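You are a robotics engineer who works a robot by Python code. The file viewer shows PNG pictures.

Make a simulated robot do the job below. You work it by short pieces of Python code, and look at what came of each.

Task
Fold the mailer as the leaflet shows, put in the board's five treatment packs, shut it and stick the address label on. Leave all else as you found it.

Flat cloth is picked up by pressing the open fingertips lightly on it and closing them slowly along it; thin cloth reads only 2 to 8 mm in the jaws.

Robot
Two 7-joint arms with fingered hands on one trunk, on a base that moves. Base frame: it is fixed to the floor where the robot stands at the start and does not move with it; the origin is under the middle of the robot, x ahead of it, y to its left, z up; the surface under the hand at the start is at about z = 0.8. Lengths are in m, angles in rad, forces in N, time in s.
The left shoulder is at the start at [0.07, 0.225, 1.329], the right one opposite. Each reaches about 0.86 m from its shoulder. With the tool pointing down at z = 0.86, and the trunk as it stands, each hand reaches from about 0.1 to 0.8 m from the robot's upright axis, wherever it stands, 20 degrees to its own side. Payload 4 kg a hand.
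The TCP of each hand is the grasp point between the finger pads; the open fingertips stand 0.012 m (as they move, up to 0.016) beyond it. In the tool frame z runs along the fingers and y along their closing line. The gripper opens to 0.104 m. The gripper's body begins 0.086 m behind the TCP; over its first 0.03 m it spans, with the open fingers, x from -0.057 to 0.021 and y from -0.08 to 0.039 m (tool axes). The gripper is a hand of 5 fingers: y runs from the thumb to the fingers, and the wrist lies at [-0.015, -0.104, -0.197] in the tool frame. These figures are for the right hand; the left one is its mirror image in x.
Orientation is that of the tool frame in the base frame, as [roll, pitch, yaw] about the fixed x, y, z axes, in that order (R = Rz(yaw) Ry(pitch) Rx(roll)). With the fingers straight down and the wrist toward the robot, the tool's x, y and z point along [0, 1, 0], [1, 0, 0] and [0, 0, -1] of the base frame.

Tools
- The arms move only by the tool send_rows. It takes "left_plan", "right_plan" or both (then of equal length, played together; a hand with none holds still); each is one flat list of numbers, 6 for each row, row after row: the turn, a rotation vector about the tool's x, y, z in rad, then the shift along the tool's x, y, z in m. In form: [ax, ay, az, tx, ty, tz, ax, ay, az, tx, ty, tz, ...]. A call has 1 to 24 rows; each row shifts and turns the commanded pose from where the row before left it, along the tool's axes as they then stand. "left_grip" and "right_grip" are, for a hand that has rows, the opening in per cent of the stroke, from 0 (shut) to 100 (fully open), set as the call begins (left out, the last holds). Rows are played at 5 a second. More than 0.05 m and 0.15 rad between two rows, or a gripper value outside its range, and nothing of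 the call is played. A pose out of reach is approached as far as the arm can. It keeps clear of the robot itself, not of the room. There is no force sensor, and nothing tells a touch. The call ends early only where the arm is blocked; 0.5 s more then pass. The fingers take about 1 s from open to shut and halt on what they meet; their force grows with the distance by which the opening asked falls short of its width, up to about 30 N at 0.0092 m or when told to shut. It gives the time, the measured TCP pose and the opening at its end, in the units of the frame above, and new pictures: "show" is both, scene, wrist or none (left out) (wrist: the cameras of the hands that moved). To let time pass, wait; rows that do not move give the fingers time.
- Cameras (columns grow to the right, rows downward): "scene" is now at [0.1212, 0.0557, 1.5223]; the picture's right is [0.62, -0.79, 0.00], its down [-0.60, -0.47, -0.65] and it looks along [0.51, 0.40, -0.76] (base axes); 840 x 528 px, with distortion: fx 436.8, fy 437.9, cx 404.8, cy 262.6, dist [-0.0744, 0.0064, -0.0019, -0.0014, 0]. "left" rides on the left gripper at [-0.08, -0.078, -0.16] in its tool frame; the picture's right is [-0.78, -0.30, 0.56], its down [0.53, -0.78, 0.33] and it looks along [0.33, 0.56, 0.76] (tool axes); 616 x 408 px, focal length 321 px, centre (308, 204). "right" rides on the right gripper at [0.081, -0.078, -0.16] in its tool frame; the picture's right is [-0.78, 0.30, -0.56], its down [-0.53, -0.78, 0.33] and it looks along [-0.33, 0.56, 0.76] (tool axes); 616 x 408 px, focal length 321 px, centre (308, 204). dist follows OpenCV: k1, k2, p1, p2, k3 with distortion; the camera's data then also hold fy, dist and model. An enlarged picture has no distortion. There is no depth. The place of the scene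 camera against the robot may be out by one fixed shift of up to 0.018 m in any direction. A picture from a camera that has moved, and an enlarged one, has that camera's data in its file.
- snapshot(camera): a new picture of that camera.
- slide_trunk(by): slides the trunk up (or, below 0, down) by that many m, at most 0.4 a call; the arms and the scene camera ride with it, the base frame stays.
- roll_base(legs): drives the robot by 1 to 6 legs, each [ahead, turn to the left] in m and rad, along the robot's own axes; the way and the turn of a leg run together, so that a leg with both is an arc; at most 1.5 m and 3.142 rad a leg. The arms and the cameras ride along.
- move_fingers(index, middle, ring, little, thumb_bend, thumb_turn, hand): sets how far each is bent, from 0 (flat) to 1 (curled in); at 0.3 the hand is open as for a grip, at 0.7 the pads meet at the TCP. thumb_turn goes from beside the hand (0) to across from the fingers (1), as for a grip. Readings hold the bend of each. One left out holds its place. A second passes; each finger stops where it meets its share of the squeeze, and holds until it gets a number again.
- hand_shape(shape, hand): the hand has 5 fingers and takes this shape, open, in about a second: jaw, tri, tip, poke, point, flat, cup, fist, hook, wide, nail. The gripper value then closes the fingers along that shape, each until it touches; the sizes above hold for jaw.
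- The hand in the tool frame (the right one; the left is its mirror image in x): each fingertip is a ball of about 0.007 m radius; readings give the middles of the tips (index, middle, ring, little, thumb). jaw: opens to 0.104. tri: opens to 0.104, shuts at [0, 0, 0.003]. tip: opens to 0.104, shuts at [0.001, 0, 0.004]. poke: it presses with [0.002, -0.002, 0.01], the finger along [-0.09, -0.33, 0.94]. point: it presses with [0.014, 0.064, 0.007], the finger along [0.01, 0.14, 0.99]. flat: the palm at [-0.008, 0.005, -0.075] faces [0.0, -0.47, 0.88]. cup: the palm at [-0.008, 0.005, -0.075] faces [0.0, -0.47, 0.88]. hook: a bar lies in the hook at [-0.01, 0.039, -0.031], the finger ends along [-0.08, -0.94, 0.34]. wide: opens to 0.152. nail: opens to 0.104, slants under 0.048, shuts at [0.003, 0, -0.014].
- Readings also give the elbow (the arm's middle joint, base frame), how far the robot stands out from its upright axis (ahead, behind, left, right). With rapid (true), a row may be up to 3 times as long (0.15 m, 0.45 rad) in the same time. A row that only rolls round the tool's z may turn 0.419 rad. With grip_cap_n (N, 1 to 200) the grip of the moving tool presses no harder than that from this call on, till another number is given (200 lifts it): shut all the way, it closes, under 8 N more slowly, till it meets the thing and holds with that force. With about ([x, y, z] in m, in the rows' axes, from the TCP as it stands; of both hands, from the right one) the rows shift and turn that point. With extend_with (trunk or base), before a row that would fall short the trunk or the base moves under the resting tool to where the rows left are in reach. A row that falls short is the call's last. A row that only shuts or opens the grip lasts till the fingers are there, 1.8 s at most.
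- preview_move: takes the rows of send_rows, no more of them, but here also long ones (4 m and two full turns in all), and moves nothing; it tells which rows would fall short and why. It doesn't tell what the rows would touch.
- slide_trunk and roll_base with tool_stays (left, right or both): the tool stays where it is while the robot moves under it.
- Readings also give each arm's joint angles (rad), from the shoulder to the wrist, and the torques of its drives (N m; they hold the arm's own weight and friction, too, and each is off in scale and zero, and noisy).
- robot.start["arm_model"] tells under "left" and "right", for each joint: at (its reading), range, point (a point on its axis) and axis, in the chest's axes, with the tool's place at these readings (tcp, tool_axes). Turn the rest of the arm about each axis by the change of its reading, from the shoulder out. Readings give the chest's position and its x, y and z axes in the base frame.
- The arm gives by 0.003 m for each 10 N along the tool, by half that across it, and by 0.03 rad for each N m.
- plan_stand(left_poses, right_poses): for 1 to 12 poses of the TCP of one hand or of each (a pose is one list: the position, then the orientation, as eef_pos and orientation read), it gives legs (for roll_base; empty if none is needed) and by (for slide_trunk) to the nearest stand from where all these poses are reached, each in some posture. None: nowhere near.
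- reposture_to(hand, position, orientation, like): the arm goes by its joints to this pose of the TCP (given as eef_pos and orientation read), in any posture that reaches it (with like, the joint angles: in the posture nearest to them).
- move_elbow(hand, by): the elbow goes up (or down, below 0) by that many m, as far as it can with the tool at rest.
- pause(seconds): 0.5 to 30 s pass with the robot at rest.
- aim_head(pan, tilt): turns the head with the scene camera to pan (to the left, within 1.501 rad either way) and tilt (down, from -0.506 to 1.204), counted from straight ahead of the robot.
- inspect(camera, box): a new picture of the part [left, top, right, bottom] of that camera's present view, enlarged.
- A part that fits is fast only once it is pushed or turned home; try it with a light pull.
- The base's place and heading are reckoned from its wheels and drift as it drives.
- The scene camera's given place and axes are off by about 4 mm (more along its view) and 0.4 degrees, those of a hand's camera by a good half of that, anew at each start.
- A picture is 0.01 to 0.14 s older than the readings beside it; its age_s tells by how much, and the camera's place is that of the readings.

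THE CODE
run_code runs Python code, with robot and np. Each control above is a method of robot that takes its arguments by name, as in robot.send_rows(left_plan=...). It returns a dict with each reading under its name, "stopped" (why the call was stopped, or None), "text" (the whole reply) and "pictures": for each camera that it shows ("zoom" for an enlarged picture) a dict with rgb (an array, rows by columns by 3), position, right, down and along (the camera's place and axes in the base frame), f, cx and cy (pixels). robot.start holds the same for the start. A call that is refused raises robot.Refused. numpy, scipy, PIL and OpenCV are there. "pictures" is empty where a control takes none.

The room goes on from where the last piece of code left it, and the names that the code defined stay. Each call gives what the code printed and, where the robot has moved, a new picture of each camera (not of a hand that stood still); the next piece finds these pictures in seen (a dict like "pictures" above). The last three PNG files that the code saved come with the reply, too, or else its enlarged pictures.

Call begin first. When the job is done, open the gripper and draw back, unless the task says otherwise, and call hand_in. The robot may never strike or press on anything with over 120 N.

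Request:
begin()

```text
The code runs in /workdir/runs/start0.
clock: 0.0
left_eef_pos: [0.3378, 0.3534, 1.0103]
left_orientation: [-3.141, -0.001, 1.569]
left_gripper_width: 0.1036
left_shape: jaw
left_bend: [0.3, 0.3, 0.3, 0.3, 0.3, 0.97]
left_fingertips: [[-0.0061, 0.0585, 0.0032], [0.0109, 0.0597, 0.0034], [0.0282, 0.0602, -0.0005], [0.043, 0.0574, -0.0188], [-0.0005, -0.0588, 0.0017]]
left_joint angles: [-0.545, 0.625, 0.476, 2.473, 0.686, -1.356, 0.236]
left_joint torques: [2.27, 6.65, 4.83, 4.87, -0.14, 0.88, -0.06]
left_elbow: [-0.0515, 0.424, 1.0922]
right_eef_pos: [0.6103, -0.0095, 1.0876]
right_orientation: [3.141, 0.001, 1.57]
right_gripper_width: 0.1035
right_shape: jaw
right_bend: [0.3, 0.3, 0.3, 0.3, 0.3, 0.97]
right_fingertips: [[0.0062, 0.0583, 0.0022], [-0.0106, 0.0589, 0.0042], [-0.0285, 0.0588, 0.0], [-0.0433, 0.0572, -0.0189], [-0.0001, -0.0589, 0.0016]]
right_joint angles: [1.445, 0.325, -1.536, 1.567, 0.833, -1.37, 1.307]
right_joint torques: [16.26, -1.14, 7.45, -0.67, -0.78, 0.29, 0.0]
right_elbow: [0.3891, -0.3127, 1.2883]
trunk travel left (down, up): [-0.824, 0.116]
robot x, y, heading: [0.0024, -0.0006, 0.001]
stands out: [0.687, 0.27, 0.5, 0.374]
chest position: [0.0005, -0.0004, 1.3287]
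chest axes: [[1.0, 0.0, -0.0001], [0.0, 1.0, -0.0001], [0.0001, 0.0001, 1.0]]
head pan, tilt: [0.663, 0.86]
at 0 s; pictures: scene, right, left
```

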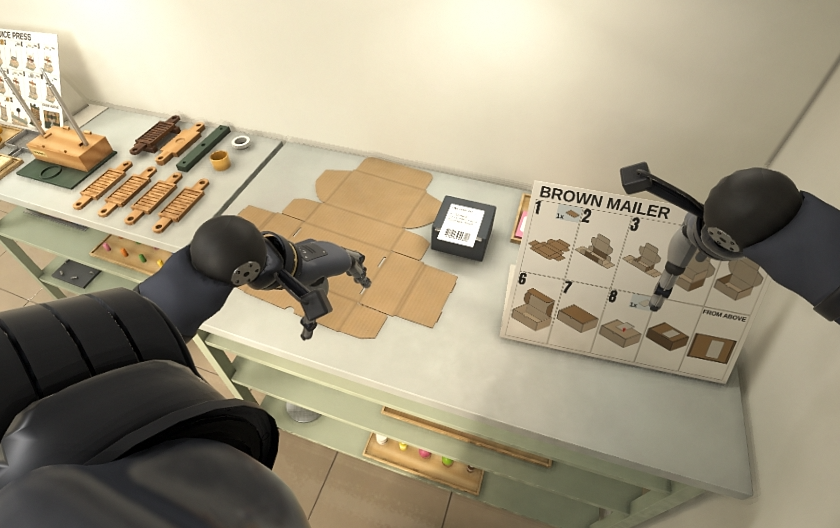

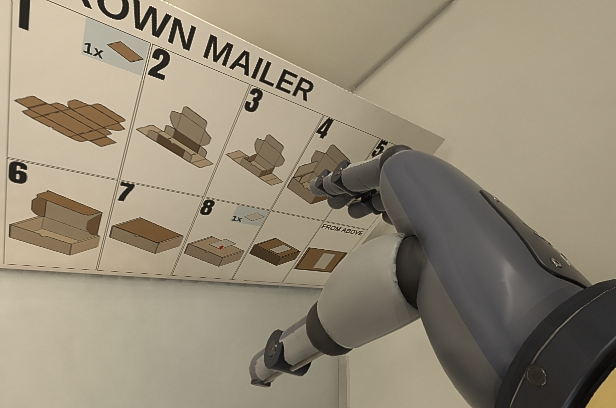

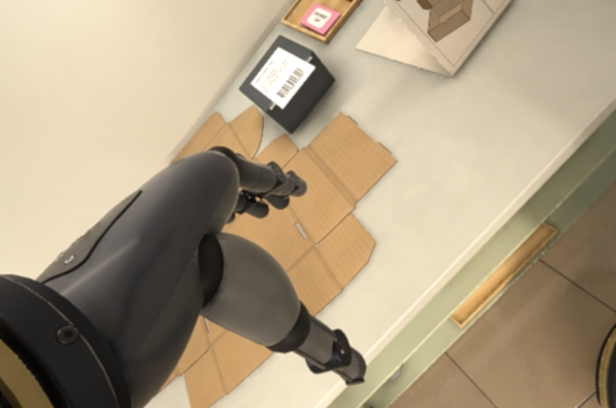

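```python
import numpy as np, time
from PIL import Image
print(robot.start.keys())
print(robot.start['arm_model'])
r=robot.inspect(camera='scene', box=[495,170,790,390])
z=r['pictures']['zoom']; print({k:(v if k!='rgb' else v.shape) for k,v in z.items()})
Image.fromarray(z['rgb']).save('a.png')
r=robot.inspect(camera='right', box=[0,0,240,160]); Image.fromarray(r['pictures']['zoom']['rgb']).save('b.png')
r=robot.inspect(camera='right', box=[170,80,410,240]); Image.fromarray(r['pictures']['zoom']['rgb']).save('c.png')
```

```text
dict_keys(['stopped', 'text', 'clock', 'left_eef_pos', 'left_orientation', 'left_gripper_width', 'left_shape', 'left_bend', 'left_fingertips', 'left_joint angles', 'left_joint torques', 'left_elbow', 'right_eef_pos', 'right_orientation', 'right_gripper_width', 'right_shape', 'right_bend', 'right_fingertips', 'right_joint angles', 'right_joint torques', 'right_elbow', 'trunk travel left (down, up)', 'robot x, y, heading', 'stands out', 'chest position', 'chest axes', 'head pan, tilt', 'pictures', 'arm_model'])
{'left': {'at': [-0.54402, 0.625, 0.47578, 2.47313, 0.68557, -1.35612, 0.23649], 'range': [[-1.15192, 2.96706], [-0.40143, 2.56563], [-2.56563, 2.56563], [0.03491, 2.51327], [-2.86234, 2.86234], [-2.00713, 2.00713], [-3.00197, 3.00197]], 'point': [[0.0698, 0.1548, 0.0001], [0.0698, 0.2248, 0.0001], [0.0283, 0.2828, -0.0686], [-0.0507, 0.4254, -0.2335], [0.0462, 0.4157, -0.2059], [0.2331, 0.3675, -0.1212], [0.2662, 0.3675, -0.1651]], 'axis': [[0.0, -1.0, -0.0001], [0.8557, 0.0001, -0.5175], [0.4197, -0.5851, 0.6939], [0.1228, -0.7208, -0.6821], [-0.8867, 0.229, -0.4016], [-0.1871, -0.9721, -0.1411], [-0.6019, -0.0001, 0.7986]], 'slides': [False, False, False, False, False, False, False], 'tcp': [0.3376, 0.3525, -0.3184], 'tool_axes': [[0.0,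 1.0, 0.0001], [1.0, 0.0, 0.0001], [0.0001, 0.0001, -1.0]]}, 'right': {'at': [1.44496, 0.3255, -1.53624, 1.56748, 0.83217, -1.36973, 1.30725], 'range': [[-1.15192, 2.96706], [-0.40143, 2.56563], [-2.56563, 2.56563], [0.03491, 2.51327], [-2.86234, 2.86234], [-2.00713, 2.00713], [-3.00197, 3.00197]], 'point': [[0.0698, -0.1552, 0.0001], [0.0698, -0.2252, 0.0], [0.1629, -0.2568, -0.0117], [0.3864, -0.3117, -0.0393], [0.4374, -0.2244, -0.0422], [0.5058, -0.025, -0.0435], [0.5389, -0.025, -0.0875]], 'axis': [[0.0, -1.0, -0.0001], [-0.1253, 0.0001, -0.9921], [0.94, -0.3198, -0.1188], [0.1143, -0.0328, 0.9929], [0.3244, 0.9459, -0.0061], [0.7713, -0.2608, 0.5807], [0.6014, -0.0004, -0.799]], 'slides': [False, False, False, False, False, False, False], 'tcp': [0.6101, -0.01, -0.2408], 'tool_axes': [[0.0004, 1.0, -0.0001], [1.0, -0.0004, -0.0005], [-0.0005, -0.0001, -1.0]]}}
{'position': array([0.1212, 0.0557, 1.5223]), 'right': array([ 0.6163, -0.7875,  0.    ]), 'down': array([-0.5971, -0.4673, -0.652 ]), 'along': array([ 0.5135,  0.4018, -0.7582]), 'f': 973.2, 'cx': -144.4, 'cy': 218.6, 'age_s': 0.019, 'rgb': (526, 840, 3)}
at 0 s; pictures: a.png, b.png, c.png
```

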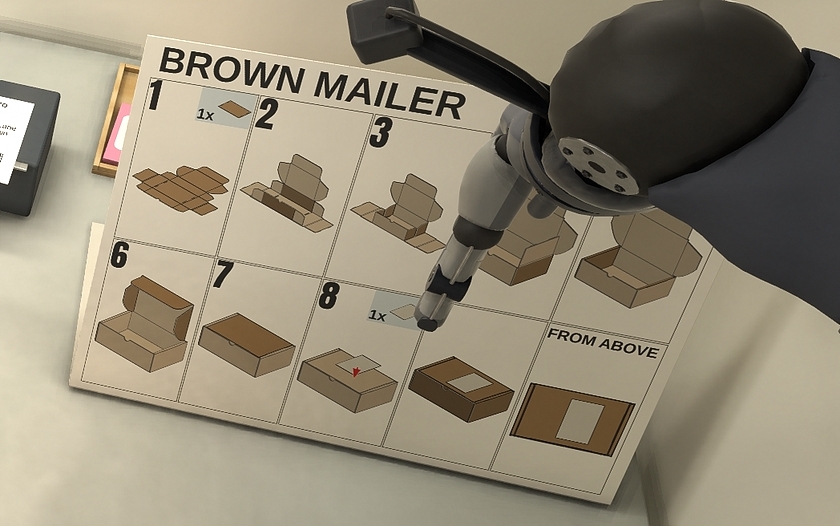

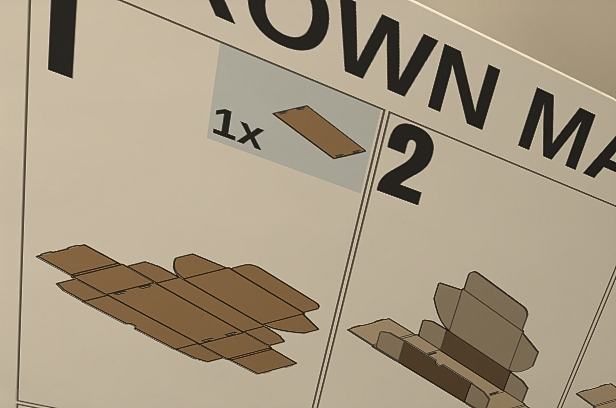

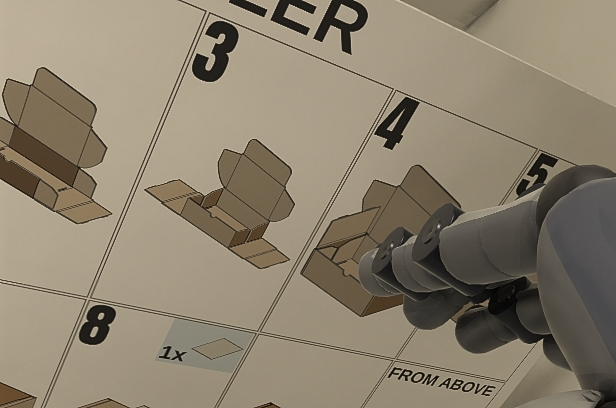

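```python
lib = r'''
import numpy as np, time, cv2
from PIL import Image, ImageDraw
from scipy.spatial.transform import Rotation as Rot, Slerp
np.set_printoptions(precision=4, suppress=True, linewidth=160)
S={}
def upd(r):
    for k,v in r.items():
        if k not in ('pictures','text'): S[k]=v
    if r.get('stopped'): print('STOPPED:', r['stopped'])
    return r
def pose(h):
    return np.array(S[h+'_eef_pos'],float), Rot.from_euler('xyz',S[h+'_orientation']).as_matrix()
def ray(c,u,v):
    if 'dist' in c and c['dist'] is not None:
        K=np.array([[c['f'],0,c['cx']],[0,c.get('fy',c['f']),c['cy']],[0,0,1]])
        x,y=cv2.undistortPoints(np.array([[[u,v]]],float),K,np.array(c['dist'],float))[0,0]
    else:
        x=(u-c['cx'])/c['f']; y=(v-c['cy'])/c.get('fy',c['f'])
    d=np.array(c['right'])*x+np.array(c['down'])*y+np.array(c['along'])
    return np.array(c['position'],float), d/np.linalg.norm(d)
def onz(c,u,v,z):
    p,d=ray(c,u,v); return p+d*(z-p[2])/d[2]
def onplane(c,u,v,p0,n):
    p,d=ray(c,u,v); n=np.array(n,float); return p+d*np.dot(np.array(p0)-p,n)/np.dot(d,n)
def proj(c,P):
    P=np.atleast_2d(np.array(P,float))-np.array(c['position'])
    X=P@np.array(c['right']);Y=P@np.array(c['down']);Z=P@np.array(c['along'])
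    x=X/Z;y=Y/Z
    if 'dist' in c and c['dist'] is not None:
        k1,k2,p1,p2,k3=c['dist']; r2=x*x+y*y; rad=1+k1*r2+k2*r2*r2+k3*r2**3
        x,y=x*rad+2*p1*x*y+p2*(r2+2*x*x), y*rad+p1*(r2+2*y*y)+2*p2*x*y
    return np.stack([c['f']*x+c['cx'], c.get('fy',c['f'])*y+c['cy']],1)
def tri(rays):
    A=np.zeros((3,3));b=np.zeros(3)
    for p,d in rays:
        M=np.eye(3)-np.outer(d,d);A+=M;b+=M@p
    X=np.linalg.solve(A,b)
    return X,[float(np.linalg.norm(np.cross(X-p,d))) for p,d in rays]
def save(c,name):
    Image.fromarray(c['rgb'] if isinstance(c,dict) else c).save(name)
def zoom(cam,box,name=None):
    c=robot.inspect(camera=cam,box=[int(b) for b in box])['pictures']['zoom']
    if name: save(c,name)
    return c
def snap(cam):
    return robot.snapshot(camera=cam)['pictures'][cam]
'''
open('lib1.py','w').write(lib); exec(lib)
upd(robot.start)
print({k:(v if k!='rgb' else v.shape) for k,v in robot.start['pictures']['scene'].items()})
print({k:(v if k!='rgb' else v.shape) for k,v in robot.start['pictures']['left'].items()})
c=zoom('right',[0,140,210,280],'a.png')
c=zoom('right',[160,180,370,320],'b.png')
c=zoom('right',[120,80,230,180],'c.png')
```

```text
{'position': array([0.1212, 0.0557, 1.5223]), 'right': array([ 0.6163, -0.7875,  0.    ]), 'down': array([-0.5971, -0.4673, -0.652 ]), 'along': array([ 0.5135,  0.4018, -0.7582]), 'f': 436.8, 'cx': 404.8, 'cy': 262.6, 'fy': 437.9, 'dist': array([-0.0744,  0.0064, -0.0019, -0.0014,  0.    ]), 'model': 'radial', 'age_s': 0.019, 'rgb': (528, 840, 3)}
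{'position': array([0.2598, 0.2724, 1.1696]), 'right': array([-0.2963, -0.7758, -0.557 ]), 'down': array([-0.7768,  0.5351, -0.3321]), 'along': array([ 0.5556,  0.3343, -0.7612]), 'f': 320.8, 'cx': 308.0, 'cy': 204.0, 'age_s': 0.04, 'rgb': (408, 616, 3)}
at 0 s; pictures: a.png, b.png, c.png
```

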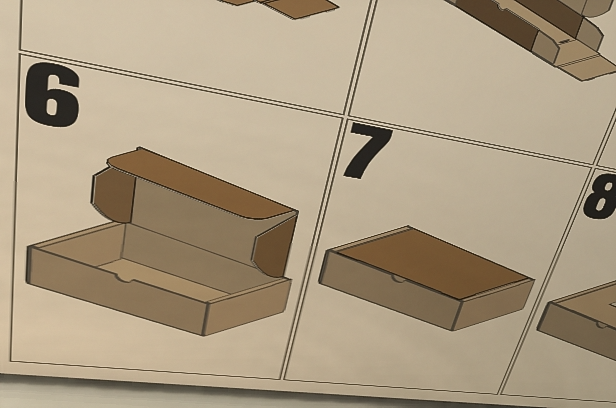

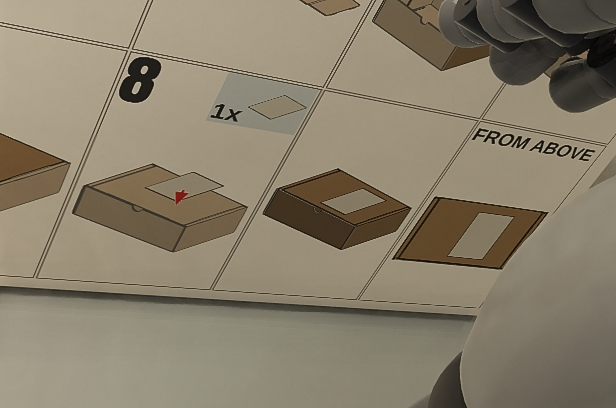

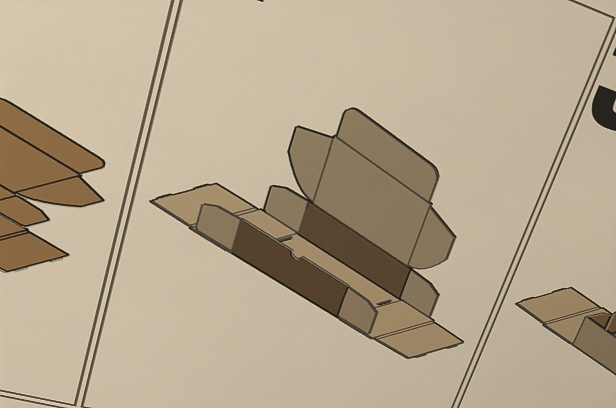

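```python
c=robot.start['pictures']['scene']
for n,(u,v) in dict(e1=(200,330),e2=(750,495),e3=(735,375),back=(283,141),back2=(530,190),lidtop1=(368,157),lidtop2=(432,176),rs1=(457,277),rs2=(433,327),ls=(245,207),ft=(377,339),disp=(460,260),leaf1=(501,338),leaf2=(727,384),tray=(511,240)).items():
    print(n,onz(c,u,v,0.8))
c=zoom('scene',[200,130,500,350],'a.png')
c=zoom('left',[230,0,410,140],'b.png')
c=zoom('scene',[340,370,600,520],'c.png')
```

```text
e1 [0.2267 0.6465 0.8   ]
e2 [ 0.5653 -0.2902  0.8   ]
e3 [ 0.7722 -0.2183  0.8   ]
back [0.7579 1.0023 0.8   ]
back2 [1.0016 0.3361 0.8   ]
lidtop1 [0.85  0.755 0.8  ]
lidtop2 [0.891 0.567 0.8  ]
rs1 [0.647  0.3263 0.8   ]
rs2 [0.5146 0.294  0.8   ]
ls [0.509 0.861 0.8  ]
ft [0.4273 0.3622 0.8   ]
disp [0.691  0.3476 0.8   ]
leaf1 [0.5743 0.1767 0.8   ]
leaf2 [ 0.7434 -0.2096  0.8   ]
tray [0.8142 0.2885 0.8   ]
at 0 s; pictures: a.png, b.png, c.png
```

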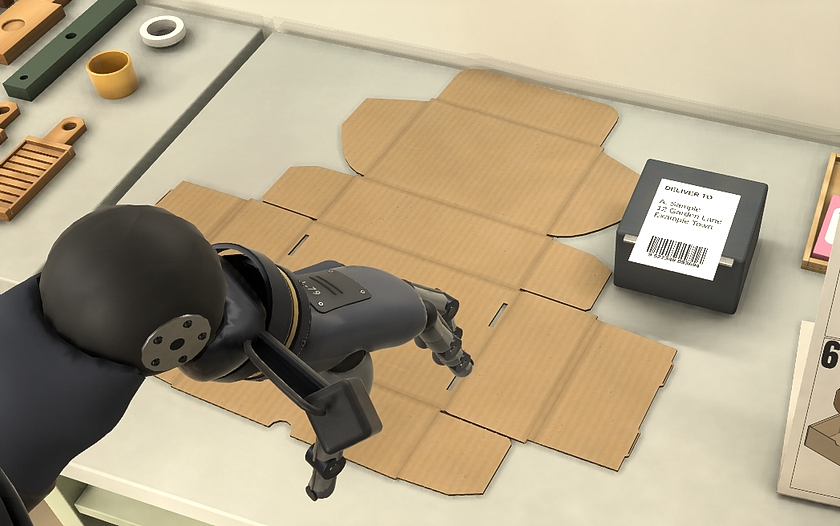

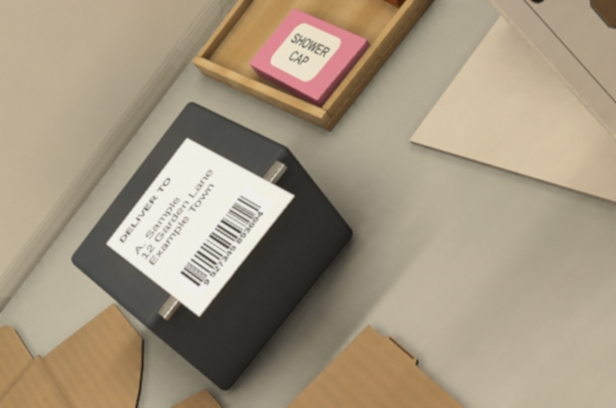

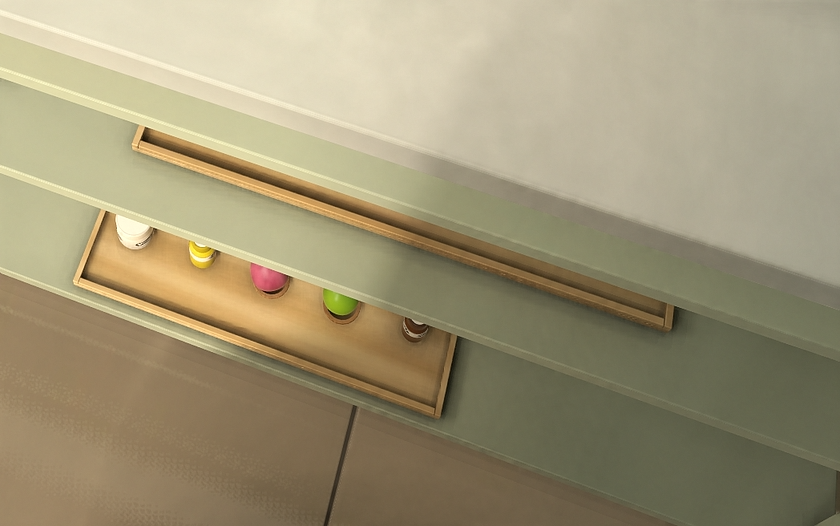

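```python
lib2 = r'''
def rows_between(p0,R0,p1,R1,n):
    sl=Slerp([0,1],Rot.from_matrix(np.stack([R0,R1])))
    return [(p0+(p1-p0)*k/n, sl(k/n).as_matrix()) for k in range(1,n+1)]
def nrows(p0,R0,p1,R1,dl,da):
    a=np.linalg.norm(Rot.from_matrix(R0.T@R1).as_rotvec())
    return max(1,int(np.ceil(max(np.linalg.norm(p1-p0)/dl,a/da)-1e-9)))
def to_plan(p,R,poses):
    out=[]
    for q,Q in poses:
        out+=list(Rot.from_matrix(R.T@Q).as_rotvec())+list(R.T@(q-p)); p,R=q,Q
    return [float(x) for x in out]
'''
open('lib2.py','w').write(lib2); exec(lib2)
r=upd(robot.slide_trunk(by=0.11)); print(r['text'])
p,R=pose('right')
r=robot.preview_move(right_plan=to_plan(p,R,[(p+[0,0,0.1],R)])); print(r['text'])
```

```text
clock: 1.9
left_eef_pos: [0.3371, 0.3523, 1.1188]
left_orientation: [-3.139, -0.001, 1.569]
left_gripper_width: 0.1036
left_shape: jaw
left_bend: [0.3, 0.3, 0.3, 0.3, 0.3, 0.97]
left_fingertips: [[-0.0061, 0.0585, 0.0032], [0.0109, 0.0597, 0.0034], [0.0282, 0.0602, -0.0005], [0.043, 0.0574, -0.0188], [-0.0005, -0.0588, 0.0017]]
left_joint angles: [-0.545, 0.623, 0.476, 2.471, 0.686, -1.356, 0.234]
left_joint torques: [1.77, 6.78, 5.07, 5.13, -0.1, 0.94, -0.09]
left_elbow: [-0.0499, 0.4248, 1.2051]
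right_eef_pos: [0.6095, -0.0104, 1.1968]
right_orientation: [-3.14, 0.001, 1.57]
right_gripper_width: 0.1035
right_shape: jaw
right_bend: [0.3, 0.3, 0.3, 0.3, 0.3, 0.97]
right_fingertips: [[0.0062, 0.0583, 0.0022], [-0.0106, 0.0589, 0.0042], [-0.0285, 0.0588, 0.0], [-0.0433, 0.0572, -0.0189], [-0.0001, -0.0589, 0.0016]]
right_joint angles: [1.443, 0.326, -1.536, 1.567, 0.831, -1.37, 1.307]
right_joint torques: [16.91, -0.04, 8.59, -0.11, -0.59, 0.22, -0.04]
right_elbow: [0.3852, -0.3094, 1.398]
trunk travel left (down, up): [-0.934, 0.006]
robot x, y, heading: [0.0024, -0.0006, 0.001]
stands out: [0.686, 0.27, 0.5, 0.374]
chest position: [0.0001, 0.0003, 1.4384]
chest axes: [[1.0, 0.0, -0.0002], [0.0, 1.0, 0.0], [0.0002, 0.0, 1.0]]
head pan, tilt: [0.663, 0.86]
every row is in reach
right fingertips at the last pose, as now bent (base frame): [[0.668, -0.004, 1.295], [0.669, -0.021, 1.294], [0.669, -0.038, 1.298], [0.667, -0.053, 1.317], [0.551, -0.01, 1.296]]
at 2 s; pictures: scene, right, left
```

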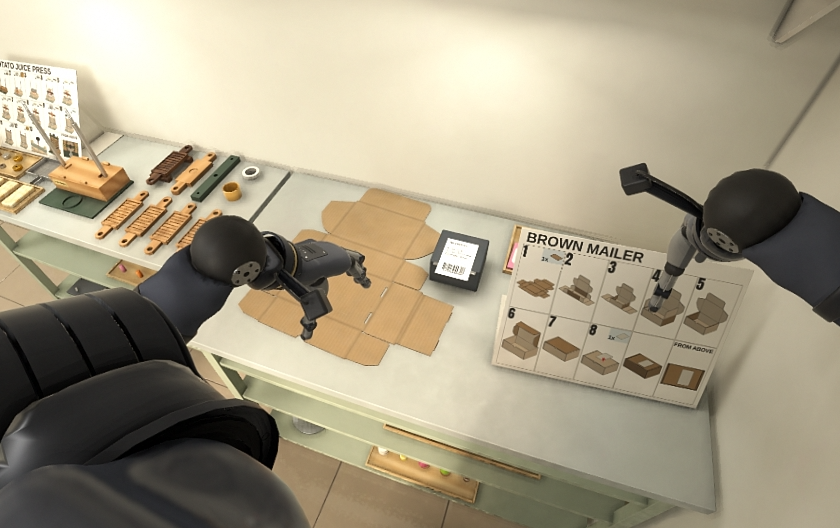

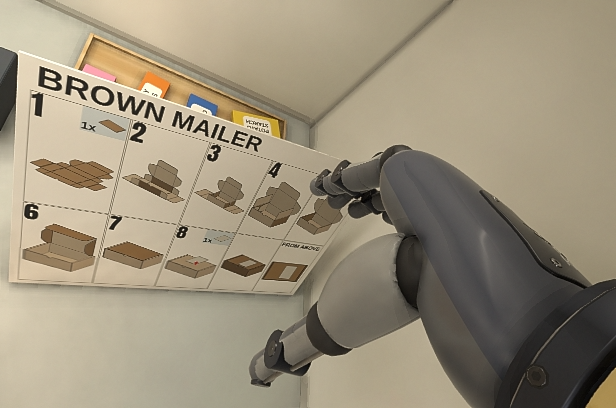

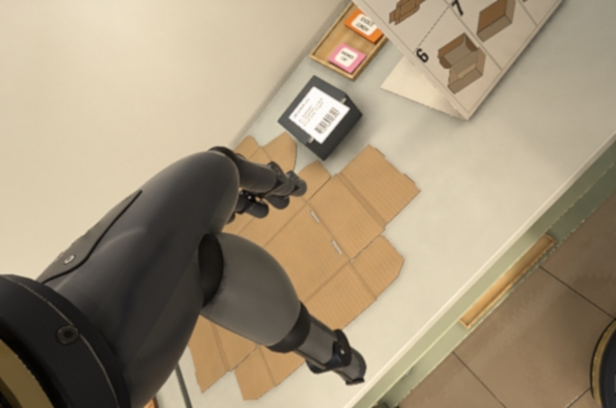

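```python
c=zoom('right',[60,20,310,170],'a.png')
r=upd(robot.aim_head(pan=1.4,tilt=0.6)); save(r['pictures']['scene'],'b.png'); sc_left=r['pictures']['scene']
r=upd(robot.aim_head(pan=-0.9,tilt=0.6)); save(r['pictures']['scene'],'c.png')
```

```text
at 6 s; pictures: scene, a.png, b.png, c.png
```

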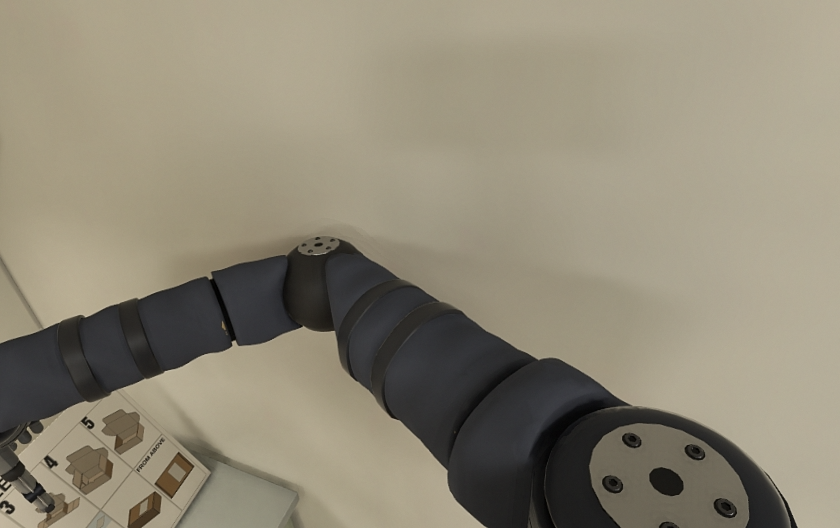

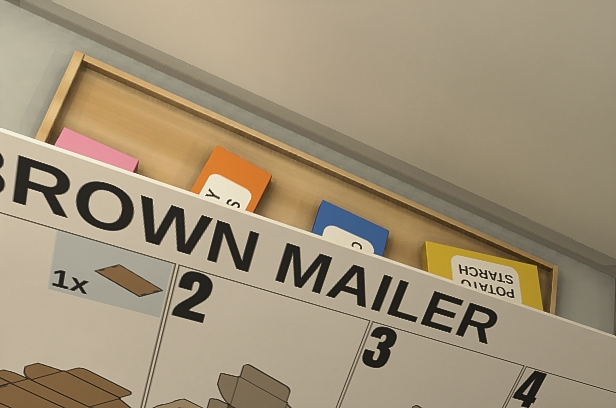

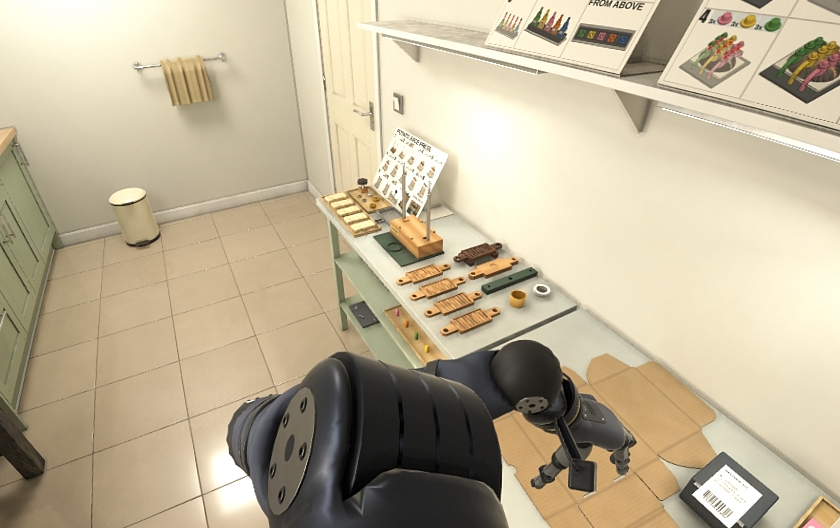

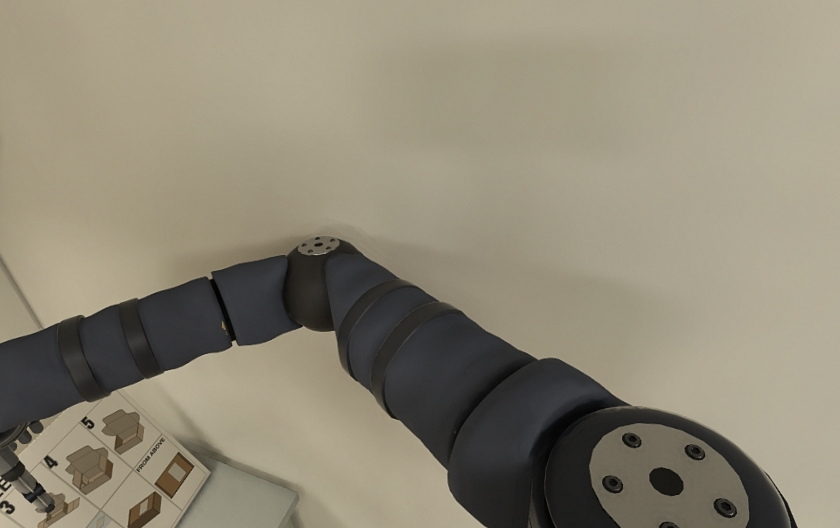

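```python
r=upd(robot.aim_head(pan=1.4,tilt=0.6)); sc_left=r['pictures']['scene']
c=zoom('scene',[305,160,445,250],'a.png'); z1=c
c=zoom('scene',[360,115,480,220],'b.png')
c=zoom('scene',[320,230,580,380],'c.png')
```

```text
at 8 s; pictures: scene, a.png, b.png, c.png
```

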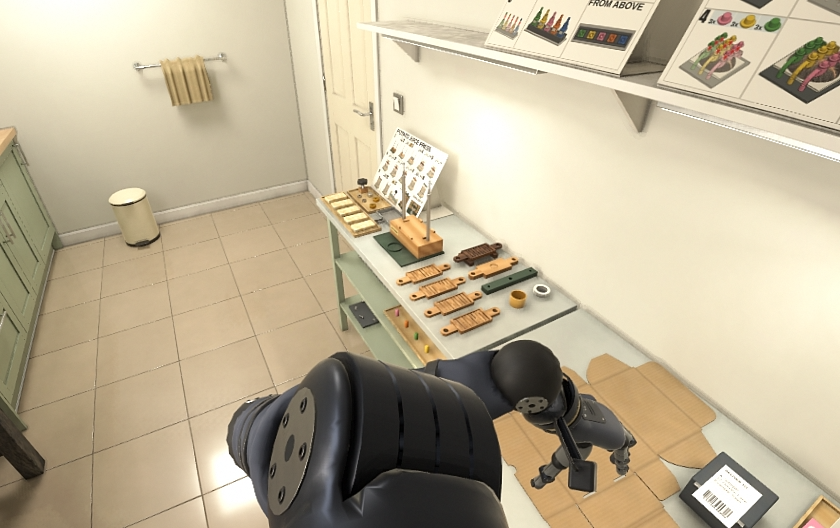

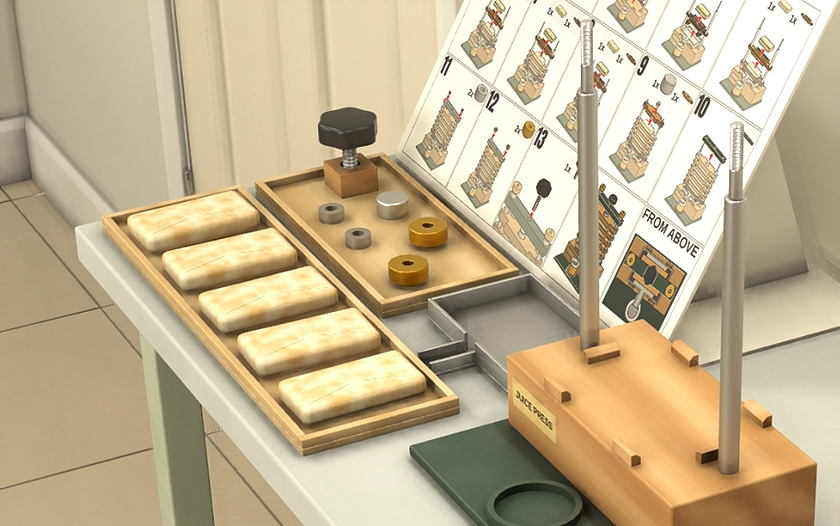

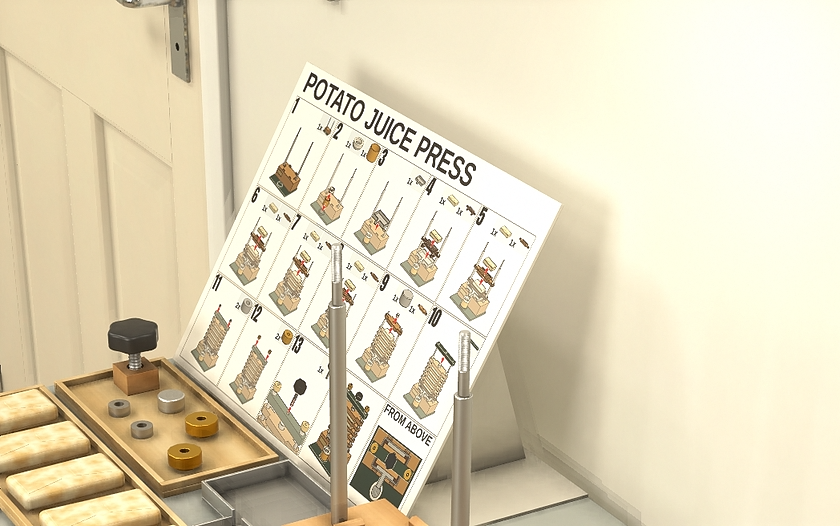

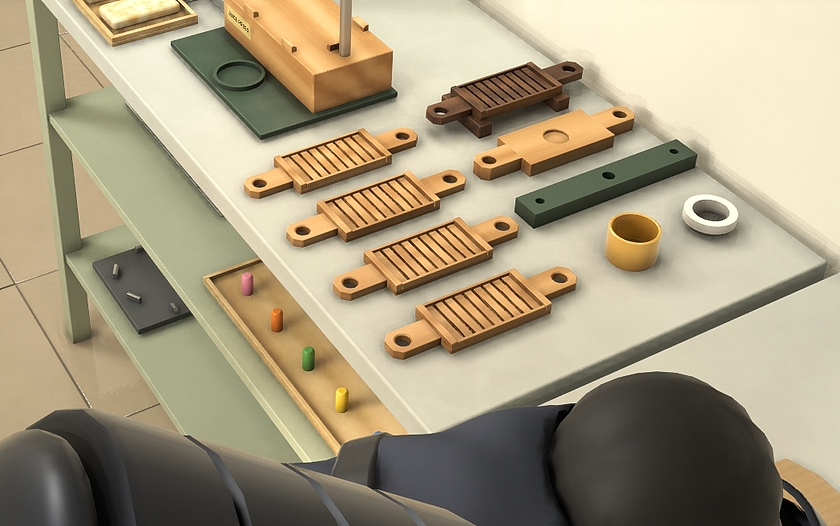

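```python
th=0.347; A=np.array([np.cos(th),np.sin(th),0]); L=np.array([-np.sin(th),np.cos(th),0])
def tf(p): return np.array([p@A,p@L,p[2]])
c=sc_left
print('table back', tf(onz(c,578,306,0.8)), tf(onz(c,840,508,0.8)))
for uv in [(641,131),(415,60),(660,103)]:
    print('on wall',tf(onplane(c,*uv,A*1.07,A)))
for d in (0.8,0.85,0.9):
    print('shelf edge',d,tf(onplane(c,600,85,A*d,A)),tf(onplane(c,360,26,A*d,A)))
r=upd(robot.aim_head(pan=0.2,tilt=0.9))
r=upd(robot.roll_base(legs=[[0,0.347]])); print(r['text'])
```

```text
table back [1.0673 0.6927 0.8   ] [ 1.0514 -0.0466  0.8   ]
on wall [1.07   0.6586 1.3516]
on wall [1.07   1.6872 1.3519]
on wall [1.07   0.6322 1.4224]
shelf edge 0.8 [0.8    0.5975 1.4908] [0.8    1.6092 1.4959]
shelf edge 0.85 [0.85   0.6349 1.4789] [0.85   1.7187 1.4843]
shelf edge 0.9 [0.9    0.6722 1.467 ] [0.9    1.8283 1.4728]
clock: 11.9
left_eef_pos: [0.2022, 0.4432, 1.1207]
left_orientation: [-3.141, -0.001, 1.91]
left_gripper_width: 0.1036
left_shape: jaw
left_bend: [0.3, 0.3, 0.3, 0.3, 0.3, 0.97]
left_fingertips: [[-0.0061, 0.0585, 0.0032], [0.0109, 0.0597, 0.0034], [0.0282, 0.0602, -0.0005], [0.043, 0.0574, -0.0188], [-0.0005, -0.0588, 0.0017]]
left_joint angles: [-0.543, 0.623, 0.476, 2.473, 0.686, -1.358, 0.236]
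left_joint torques: [2.61, 7.27, 4.69, 4.75, -0.22, 0.77, 0.0]
left_elbow: [-0.1888, 0.3845, 1.2058]
right_eef_pos: [0.5808, 0.1933, 1.1971]
right_orientation: [-3.14, 0.0, 1.907]
right_gripper_width: 0.1035
right_shape: jaw
right_bend: [0.3, 0.3, 0.3, 0.3, 0.3, 0.97]
right_fingertips: [[0.0062, 0.0583, 0.0022], [-0.0106, 0.0589, 0.0042], [-0.0285, 0.0588, 0.0], [-0.0433, 0.0572, -0.0189], [-0.0001, -0.0589, 0.0016]]
right_joint angles: [1.443, 0.325, -1.534, 1.566, 0.831, -1.372, 1.306]
right_joint torques: [15.73, -0.73, 7.83, -0.43, -0.62, 0.45, -0.06]
right_elbow: [0.4672, -0.1653, 1.397]
trunk travel left (down, up): [-0.934, 0.006]
robot x, y, heading: [0.0002, -0.0018, 0.334]
stands out: [0.687, 0.27, 0.499, 0.375]
chest position: [0.0008, -0.0005, 1.4396]
chest axes: [[0.9436, 0.3311, -0.0004], [-0.3311, 0.9436, 0.0008], [0.0006, -0.0006, 1.0]]
head pan, tilt: [0.201, 0.901]
at 12 s; pictures: scene, right, left
```

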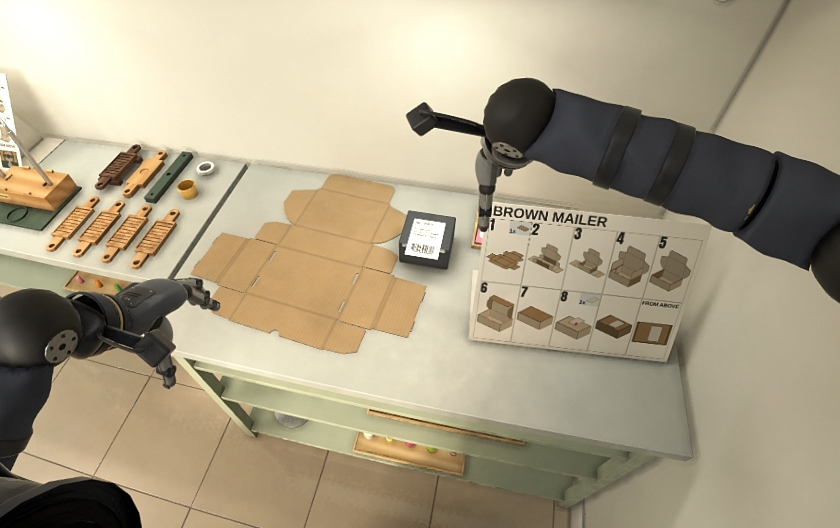

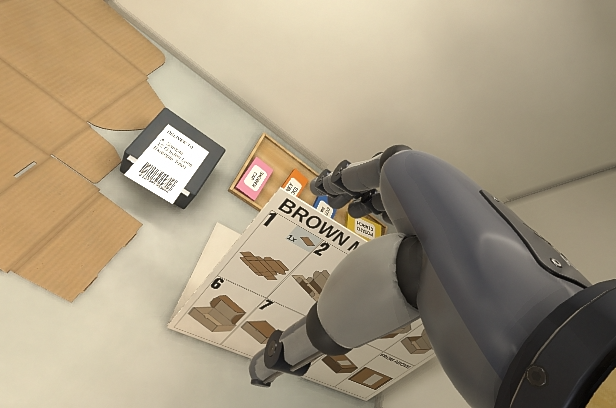

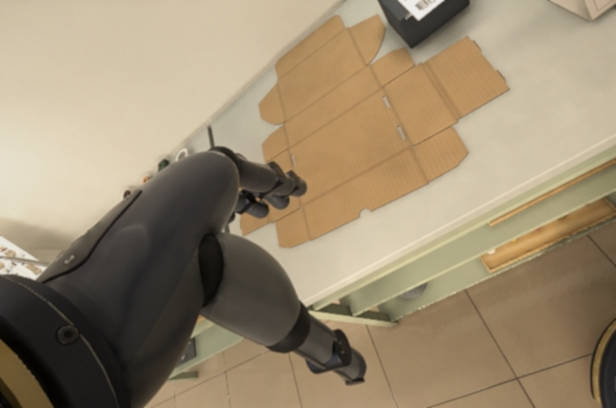

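```python
sc0=seen['scene']
c=zoom('scene',[560,225,700,313],'a.png')
c=zoom('scene',[180,165,480,360],'b.png'); zb=c
c=zoom('right',[220,125,400,245],'c.png')
```

```text
at 12 s; pictures: a.png, b.png, c.png
```

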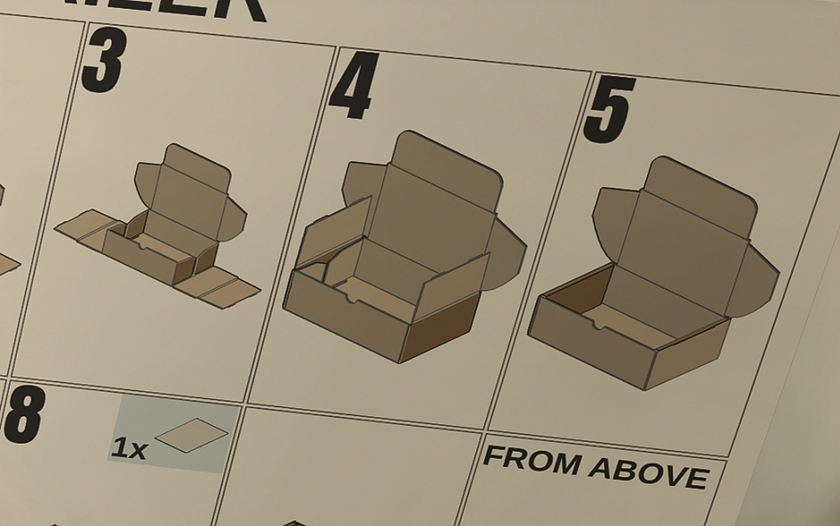

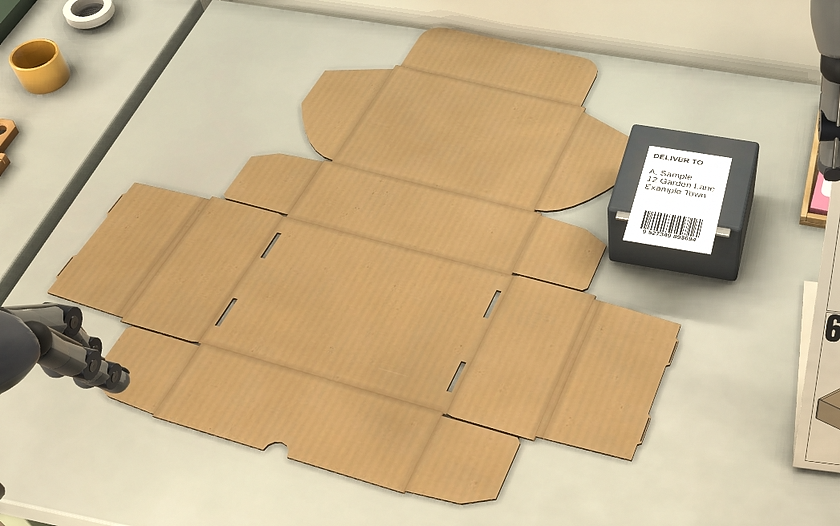

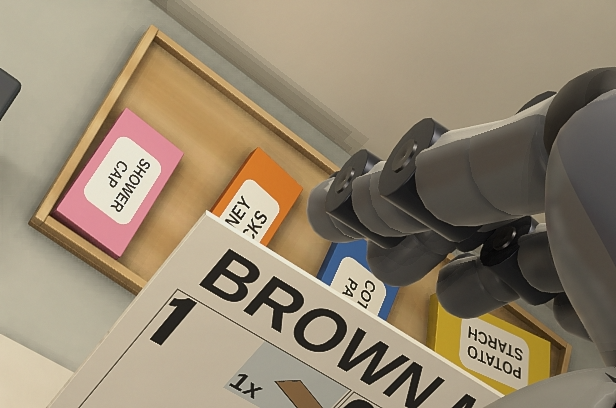

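```python
lib3 = r'''
# W frame: table-aligned (a ahead, l left, z up)
TH=0.347
def RW(): return Rot.from_euler('z',TH).as_matrix()
def w2b(p): return RW()@np.array(p,float)
def b2w(p): return RW().T@np.array(p,float)
def wpose(h):
    p,R=pose(h); return RW().T@p, RW().T@R
def wcam(c):
    d=dict(c)
    for k in ('position','right','down','along'): d[k]=RW().T@np.array(c[k])
    return d
DOWN=np.array([[0,1,0],[1,0,0],[0,0,-1.]]).T
def rx(d): return Rot.from_euler('x',d,degrees=True).as_matrix()
def ry(d): return Rot.from_euler('y',d,degrees=True).as_matrix()
def rz(d): return Rot.from_euler('z',d,degrees=True).as_matrix()
CMD={}
def cur(h):
    return CMD[h] if h in CMD else wpose(h)
def run_poses(P,grips=None,show=None,verbose=True,**kw):
    """P: dict hand -> list of (p,R) in W, equal lengths."""
    n=len(next(iter(P.values()))); k=0; r=None
    while k<n:
        args={}
        for h,ps in P.items():
            p,R=cur(h)
            args[h+'_plan']=to_plan(p,R,ps[k:k+24])
            if grips and h in grips and k==0: args[h+'_grip']=grips[h]
        args.update(kw)
        if show and k+24>=n: args['show']=show
        r=upd(robot.send_rows(**args))
        for h,ps in P.items(): CMD[h]=ps[min(k+24,n)-1]
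        k+=24
        bad=False
        for h in P:
            p,R=wpose(h); e=np.linalg.norm(p-CMD[h][0])
            if e>0.012: bad=True
        if r.get('stopped') or bad:
            print('!! stop/err'); print('\n'.join(l for l in r['text'].split('\n') if not any(l.startswith(x) for x in ('left_','right_','chest','head','robot x','stands','trunk','clock'))))
            break
    if verbose:
        for h in P:
            p,R=wpose(h)
            print(h,'at',p,'err',(p-CMD[h][0])*1000,'mm rot',np.degrees(Rot.from_matrix(R@CMD[h][1].T).as_rotvec()).round(1),'w',S[h+'_gripper_width'])
    return r
def go(left=None,right=None,dl=0.04,da=0.13,n=None,**kw):
    T={h:t for h,t in (('left',left),('right',right)) if t is not None}
    T={h:(np.array(t[0],float) if t[0] is not None else cur(h)[0], t[1] if t[1] is not None else cur(h)[1]) for h,t in T.items()}
    N=max(nrows(*cur(h),*t,dl,da) for h,t in T.items())
    if n: N=max(N,n)
    return run_poses({h:rows_between(*cur(h),*t,N) for h,t in T.items()},**kw)
def prev(h,p,R):
    p0,R0=cur(h)
    r=robot.preview_move(**{h+'_plan':to_plan(p0,R0,[(np.array(p,float),R)])}); return r['text']
'''
open('lib3.py','w').write(lib3); exec(lib3)
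print(wpose('right'),wpose('left'))
cw=wcam(sc0)
for uv in [(496,203),(712,224),(470,338),(669,362)]: print(onz(cw,*uv,0.8), tri([ray(cw,*uv), ray(cw,*uv)]) if 0 else '')
c0=wcam(robot.start['pictures']['scene'])
print('leaflet top left',tri([ray(cw,492,202),ray(c0,535,180)]))
print(prev('right',[0.72,-0.03,1.2],DOWN))
```

```text
(array([ 0.6119, -0.0157,  1.1971]), array([[ 0.0108,  0.9999, -0.0016],
       [ 0.9999, -0.0108,  0.    ],
       [ 0.    , -0.0016, -1.    ]])) (array([0.3409, 0.348 , 1.1207]), array([[ 0.0078,  1.    , -0.0006],
       [ 1.    , -0.0078,  0.001 ],
       [ 0.001 , -0.0006, -1.    ]]))
[ 1.0297 -0.0639  0.8   ] 
[ 1.0678 -0.6536  0.8   ] 
[ 0.605  -0.0353  0.8   ] 
[ 0.623  -0.4584  0.8   ] 
leaflet top left (array([ 0.7221, -0.0223,  1.0847]), [0.0073294632259303175, 0.0073294632259303565])
every row is in reach
right fingertips at the last pose, as now bent (base frame): [[0.738, 0.242, 1.198], [0.745, 0.226, 1.197], [0.751, 0.21, 1.201], [0.754, 0.195, 1.22], [0.63, 0.196, 1.199]]
at 12 s; pictures: scene
```

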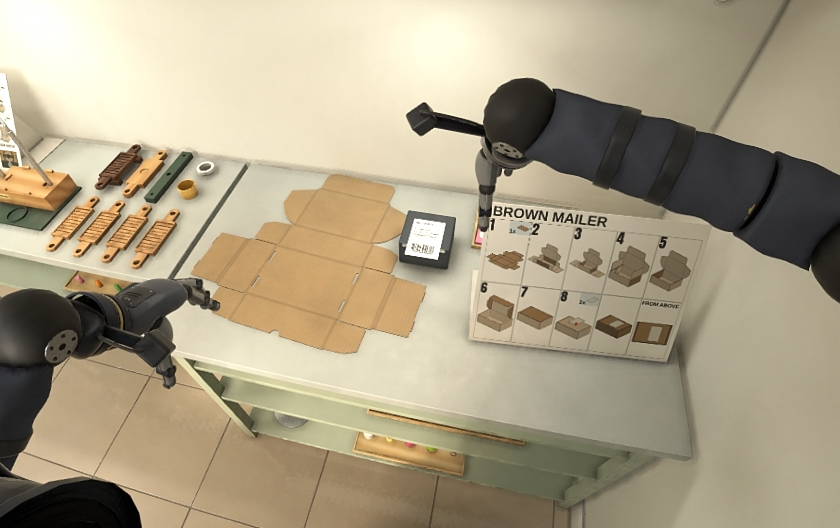

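```python
print(prev('right',[0.78,-0.12,1.19],rz(-15)@DOWN))
r=go(right=([0.76,-0.12,1.19],rz(-15)@DOWN),show='wrist')
print(b2w(S['right_elbow']))
```

```text
every row is in reach
right fingertips at the last pose, as now bent (base frame): [[0.83, 0.163, 1.189], [0.833, 0.146, 1.188], [0.834, 0.13, 1.192], [0.833, 0.114, 1.211], [0.714, 0.147, 1.189]]
right at [ 0.7575 -0.1187  1.1904] err [-2.5116  1.3212  0.4   ] mm rot [-0.3 -0.1  0.1] w 0.1037
[ 0.3925 -0.2767  1.4024]
at 13 s; pictures: scene, right
```

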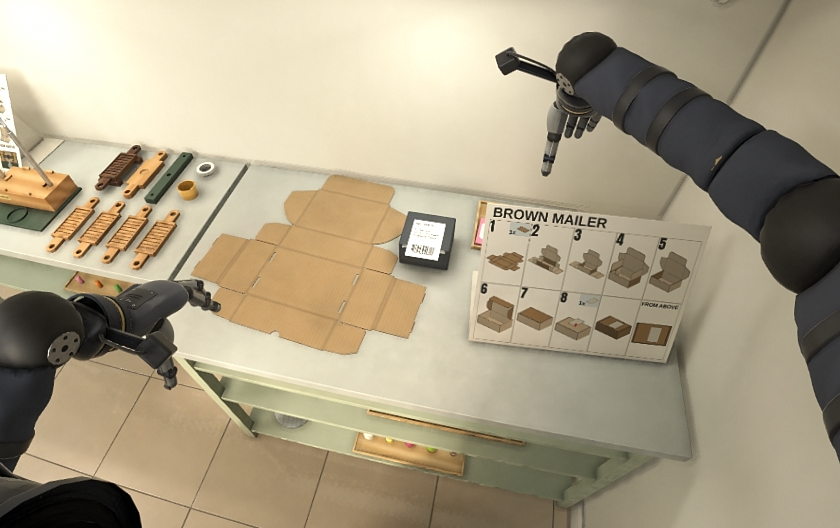

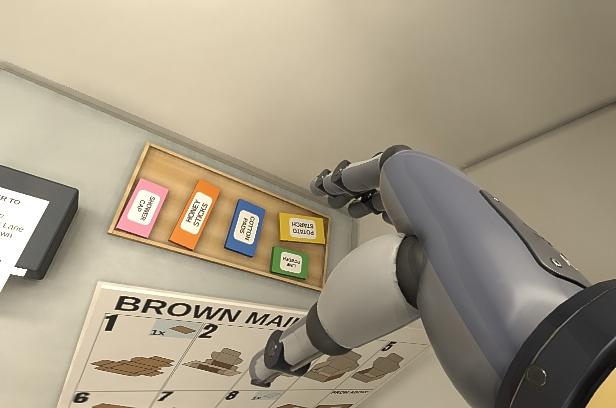

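```python
tr1=wcam(seen['right'])
tz1=wcam(zoom('right',[95,130,345,296],'a.png'))
for n,uv in dict(t1=(149,143),t2=(109,234),t3=(329,218),t4=(322,292)).items(): print(n,onz(tr1,*uv,0.815))
r=go(right=([0.76,0.02,1.19],rz(-35)@DOWN),show='wrist')
tr2=wcam(r['pictures']['right'])
```

```text
t1 [ 1.0202 -0.0206  0.815 ]
t2 [ 0.8514 -0.0151  0.815 ]
t3 [ 1.0071 -0.4088  0.815 ]
t4 [ 0.8412 -0.4032  0.815 ]
!! stop/err
right hand out of reach, approached as far as the arm can: row 3 (row 3: joint 4 at its end (1 is at the shoulder); short by 0.006 m and 0.017 rad)
right joints allow a turn about the tool's z of: [0.0, 0.0]
right at [ 0.7589 -0.0188  1.1913] err [ -1.0652 -38.8188   1.3   ] mm rot [-0.2 -0.2  6. ] w 0.1037
at 15 s; pictures: scene, right, a.png
```

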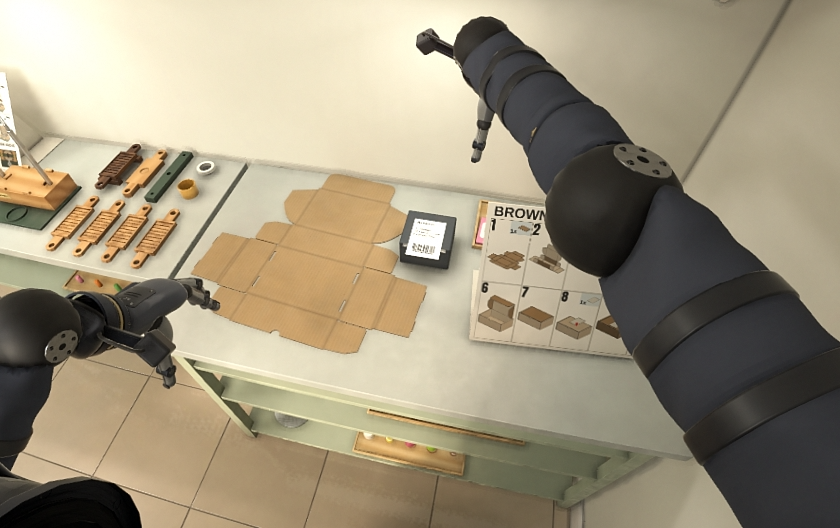

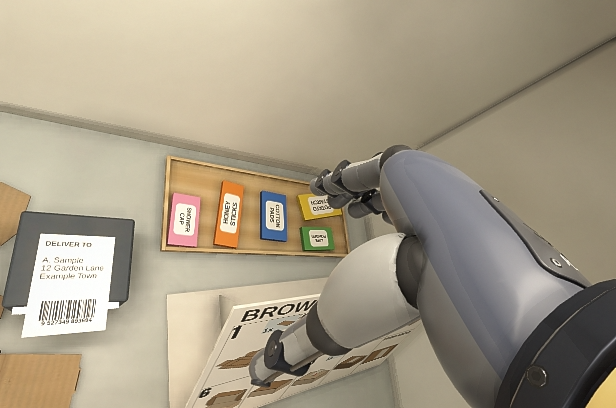

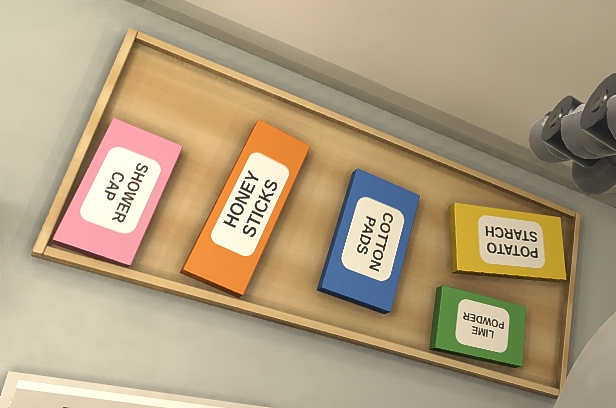

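```python
CMD.clear()
tz2=wcam(zoom('right',[150,140,360,280],'a.png'))
lz2=wcam(zoom('right',[0,195,220,345],'b.png'))
r=go(right=([0.45,-0.15,1.17],DOWN),left=([0.42,0.25,1.17],DOWN))
print(r['text'])
```

```text
STOPPED: stopped in row 9 (right hand): the arm was blocked; the commanded pose is now the measured one
!! stop/err
left joints allow a turn about the tool's z of: [4.189, -0.524]
right joints allow a turn about the tool's z of: [1.571, -4.189]
stopped in row 9 (right hand): the arm was blocked; the commanded pose is now the measured one
left at [0.4067 0.2632 1.1638] err [-13.2615  13.1623  -6.2   ] mm rot [ 0. -0.  0.] w 0.1039
right at [ 0.4925 -0.131   1.1739] err [42.5051 19.0019  3.9   ] mm rot [-0.1 -0.2 -4. ] w 0.1038
clock: 17.6
left_eef_pos: [0.293, 0.3858, 1.1638]
left_orientation: [-3.142, 0.0, 1.918]
left_gripper_width: 0.1039
left_shape: jaw
left_bend: [0.3, 0.3, 0.3, 0.3, 0.3, 0.97]
left_fingertips: [[-0.0061, 0.0585, 0.0032], [0.0109, 0.0597, 0.0034], [0.0282, 0.0602, -0.0005], [0.043, 0.0574, -0.0188], [-0.0005, -0.0588, 0.0017]]
left_joint angles: [0.023, 0.66, -0.037, 2.463, 0.496, -1.696, 0.527]
left_joint torques: [7.78, 5.71, 4.24, 4.44, -0.43, 0.86, 0.0]
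left_elbow: [-0.0517, 0.4339, 1.178]
right_eef_pos: [0.5077, 0.0443, 1.1739]
right_orientation: [3.138, 0.002, 1.848]
right_gripper_width: 0.1038
right_shape: jaw
right_bend: [0.3, 0.3, 0.3, 0.3, 0.3, 0.97]
right_fingertips: [[0.0062, 0.0583, 0.0022], [-0.0106, 0.0589, 0.0042], [-0.0285, 0.0588, 0.0], [-0.0433, 0.0572, -0.0189], [-0.0001, -0.0589, 0.0016]]
right_joint angles: [1.391, 0.757, -1.613, 2.155, 0.719, -1.457, 1.527]
right_joint torques: [12.81, 0.99, 7.04, -0.47, -0.74, -0.01, -0.12]
right_elbow: [0.4483, -0.3089, 1.3935]
left joints allow a turn about the tool's z of: [4.189, -0.524]
right joints allow a turn about the tool's z of: [1.571, -4.189]
trunk travel left (down, up): [-0.936, 0.004]
robot x, y, heading: [0.0002, -0.0018, 0.334]
stands out: [0.569, 0.27, 0.505, 0.5]
chest position: [-0.0015, 0.0019, 1.4422]
chest axes: [[0.9438, 0.3306, 0.0013], [-0.3306, 0.9438, -0.0012], [-0.0016, 0.0007, 1.0]]
head pan, tilt: [0.201, 0.901]
stopped in row 9 (right hand): the arm was blocked; the commanded pose is now the measured one
at 18 s; pictures: scene, right, left, a.png, b.png
```

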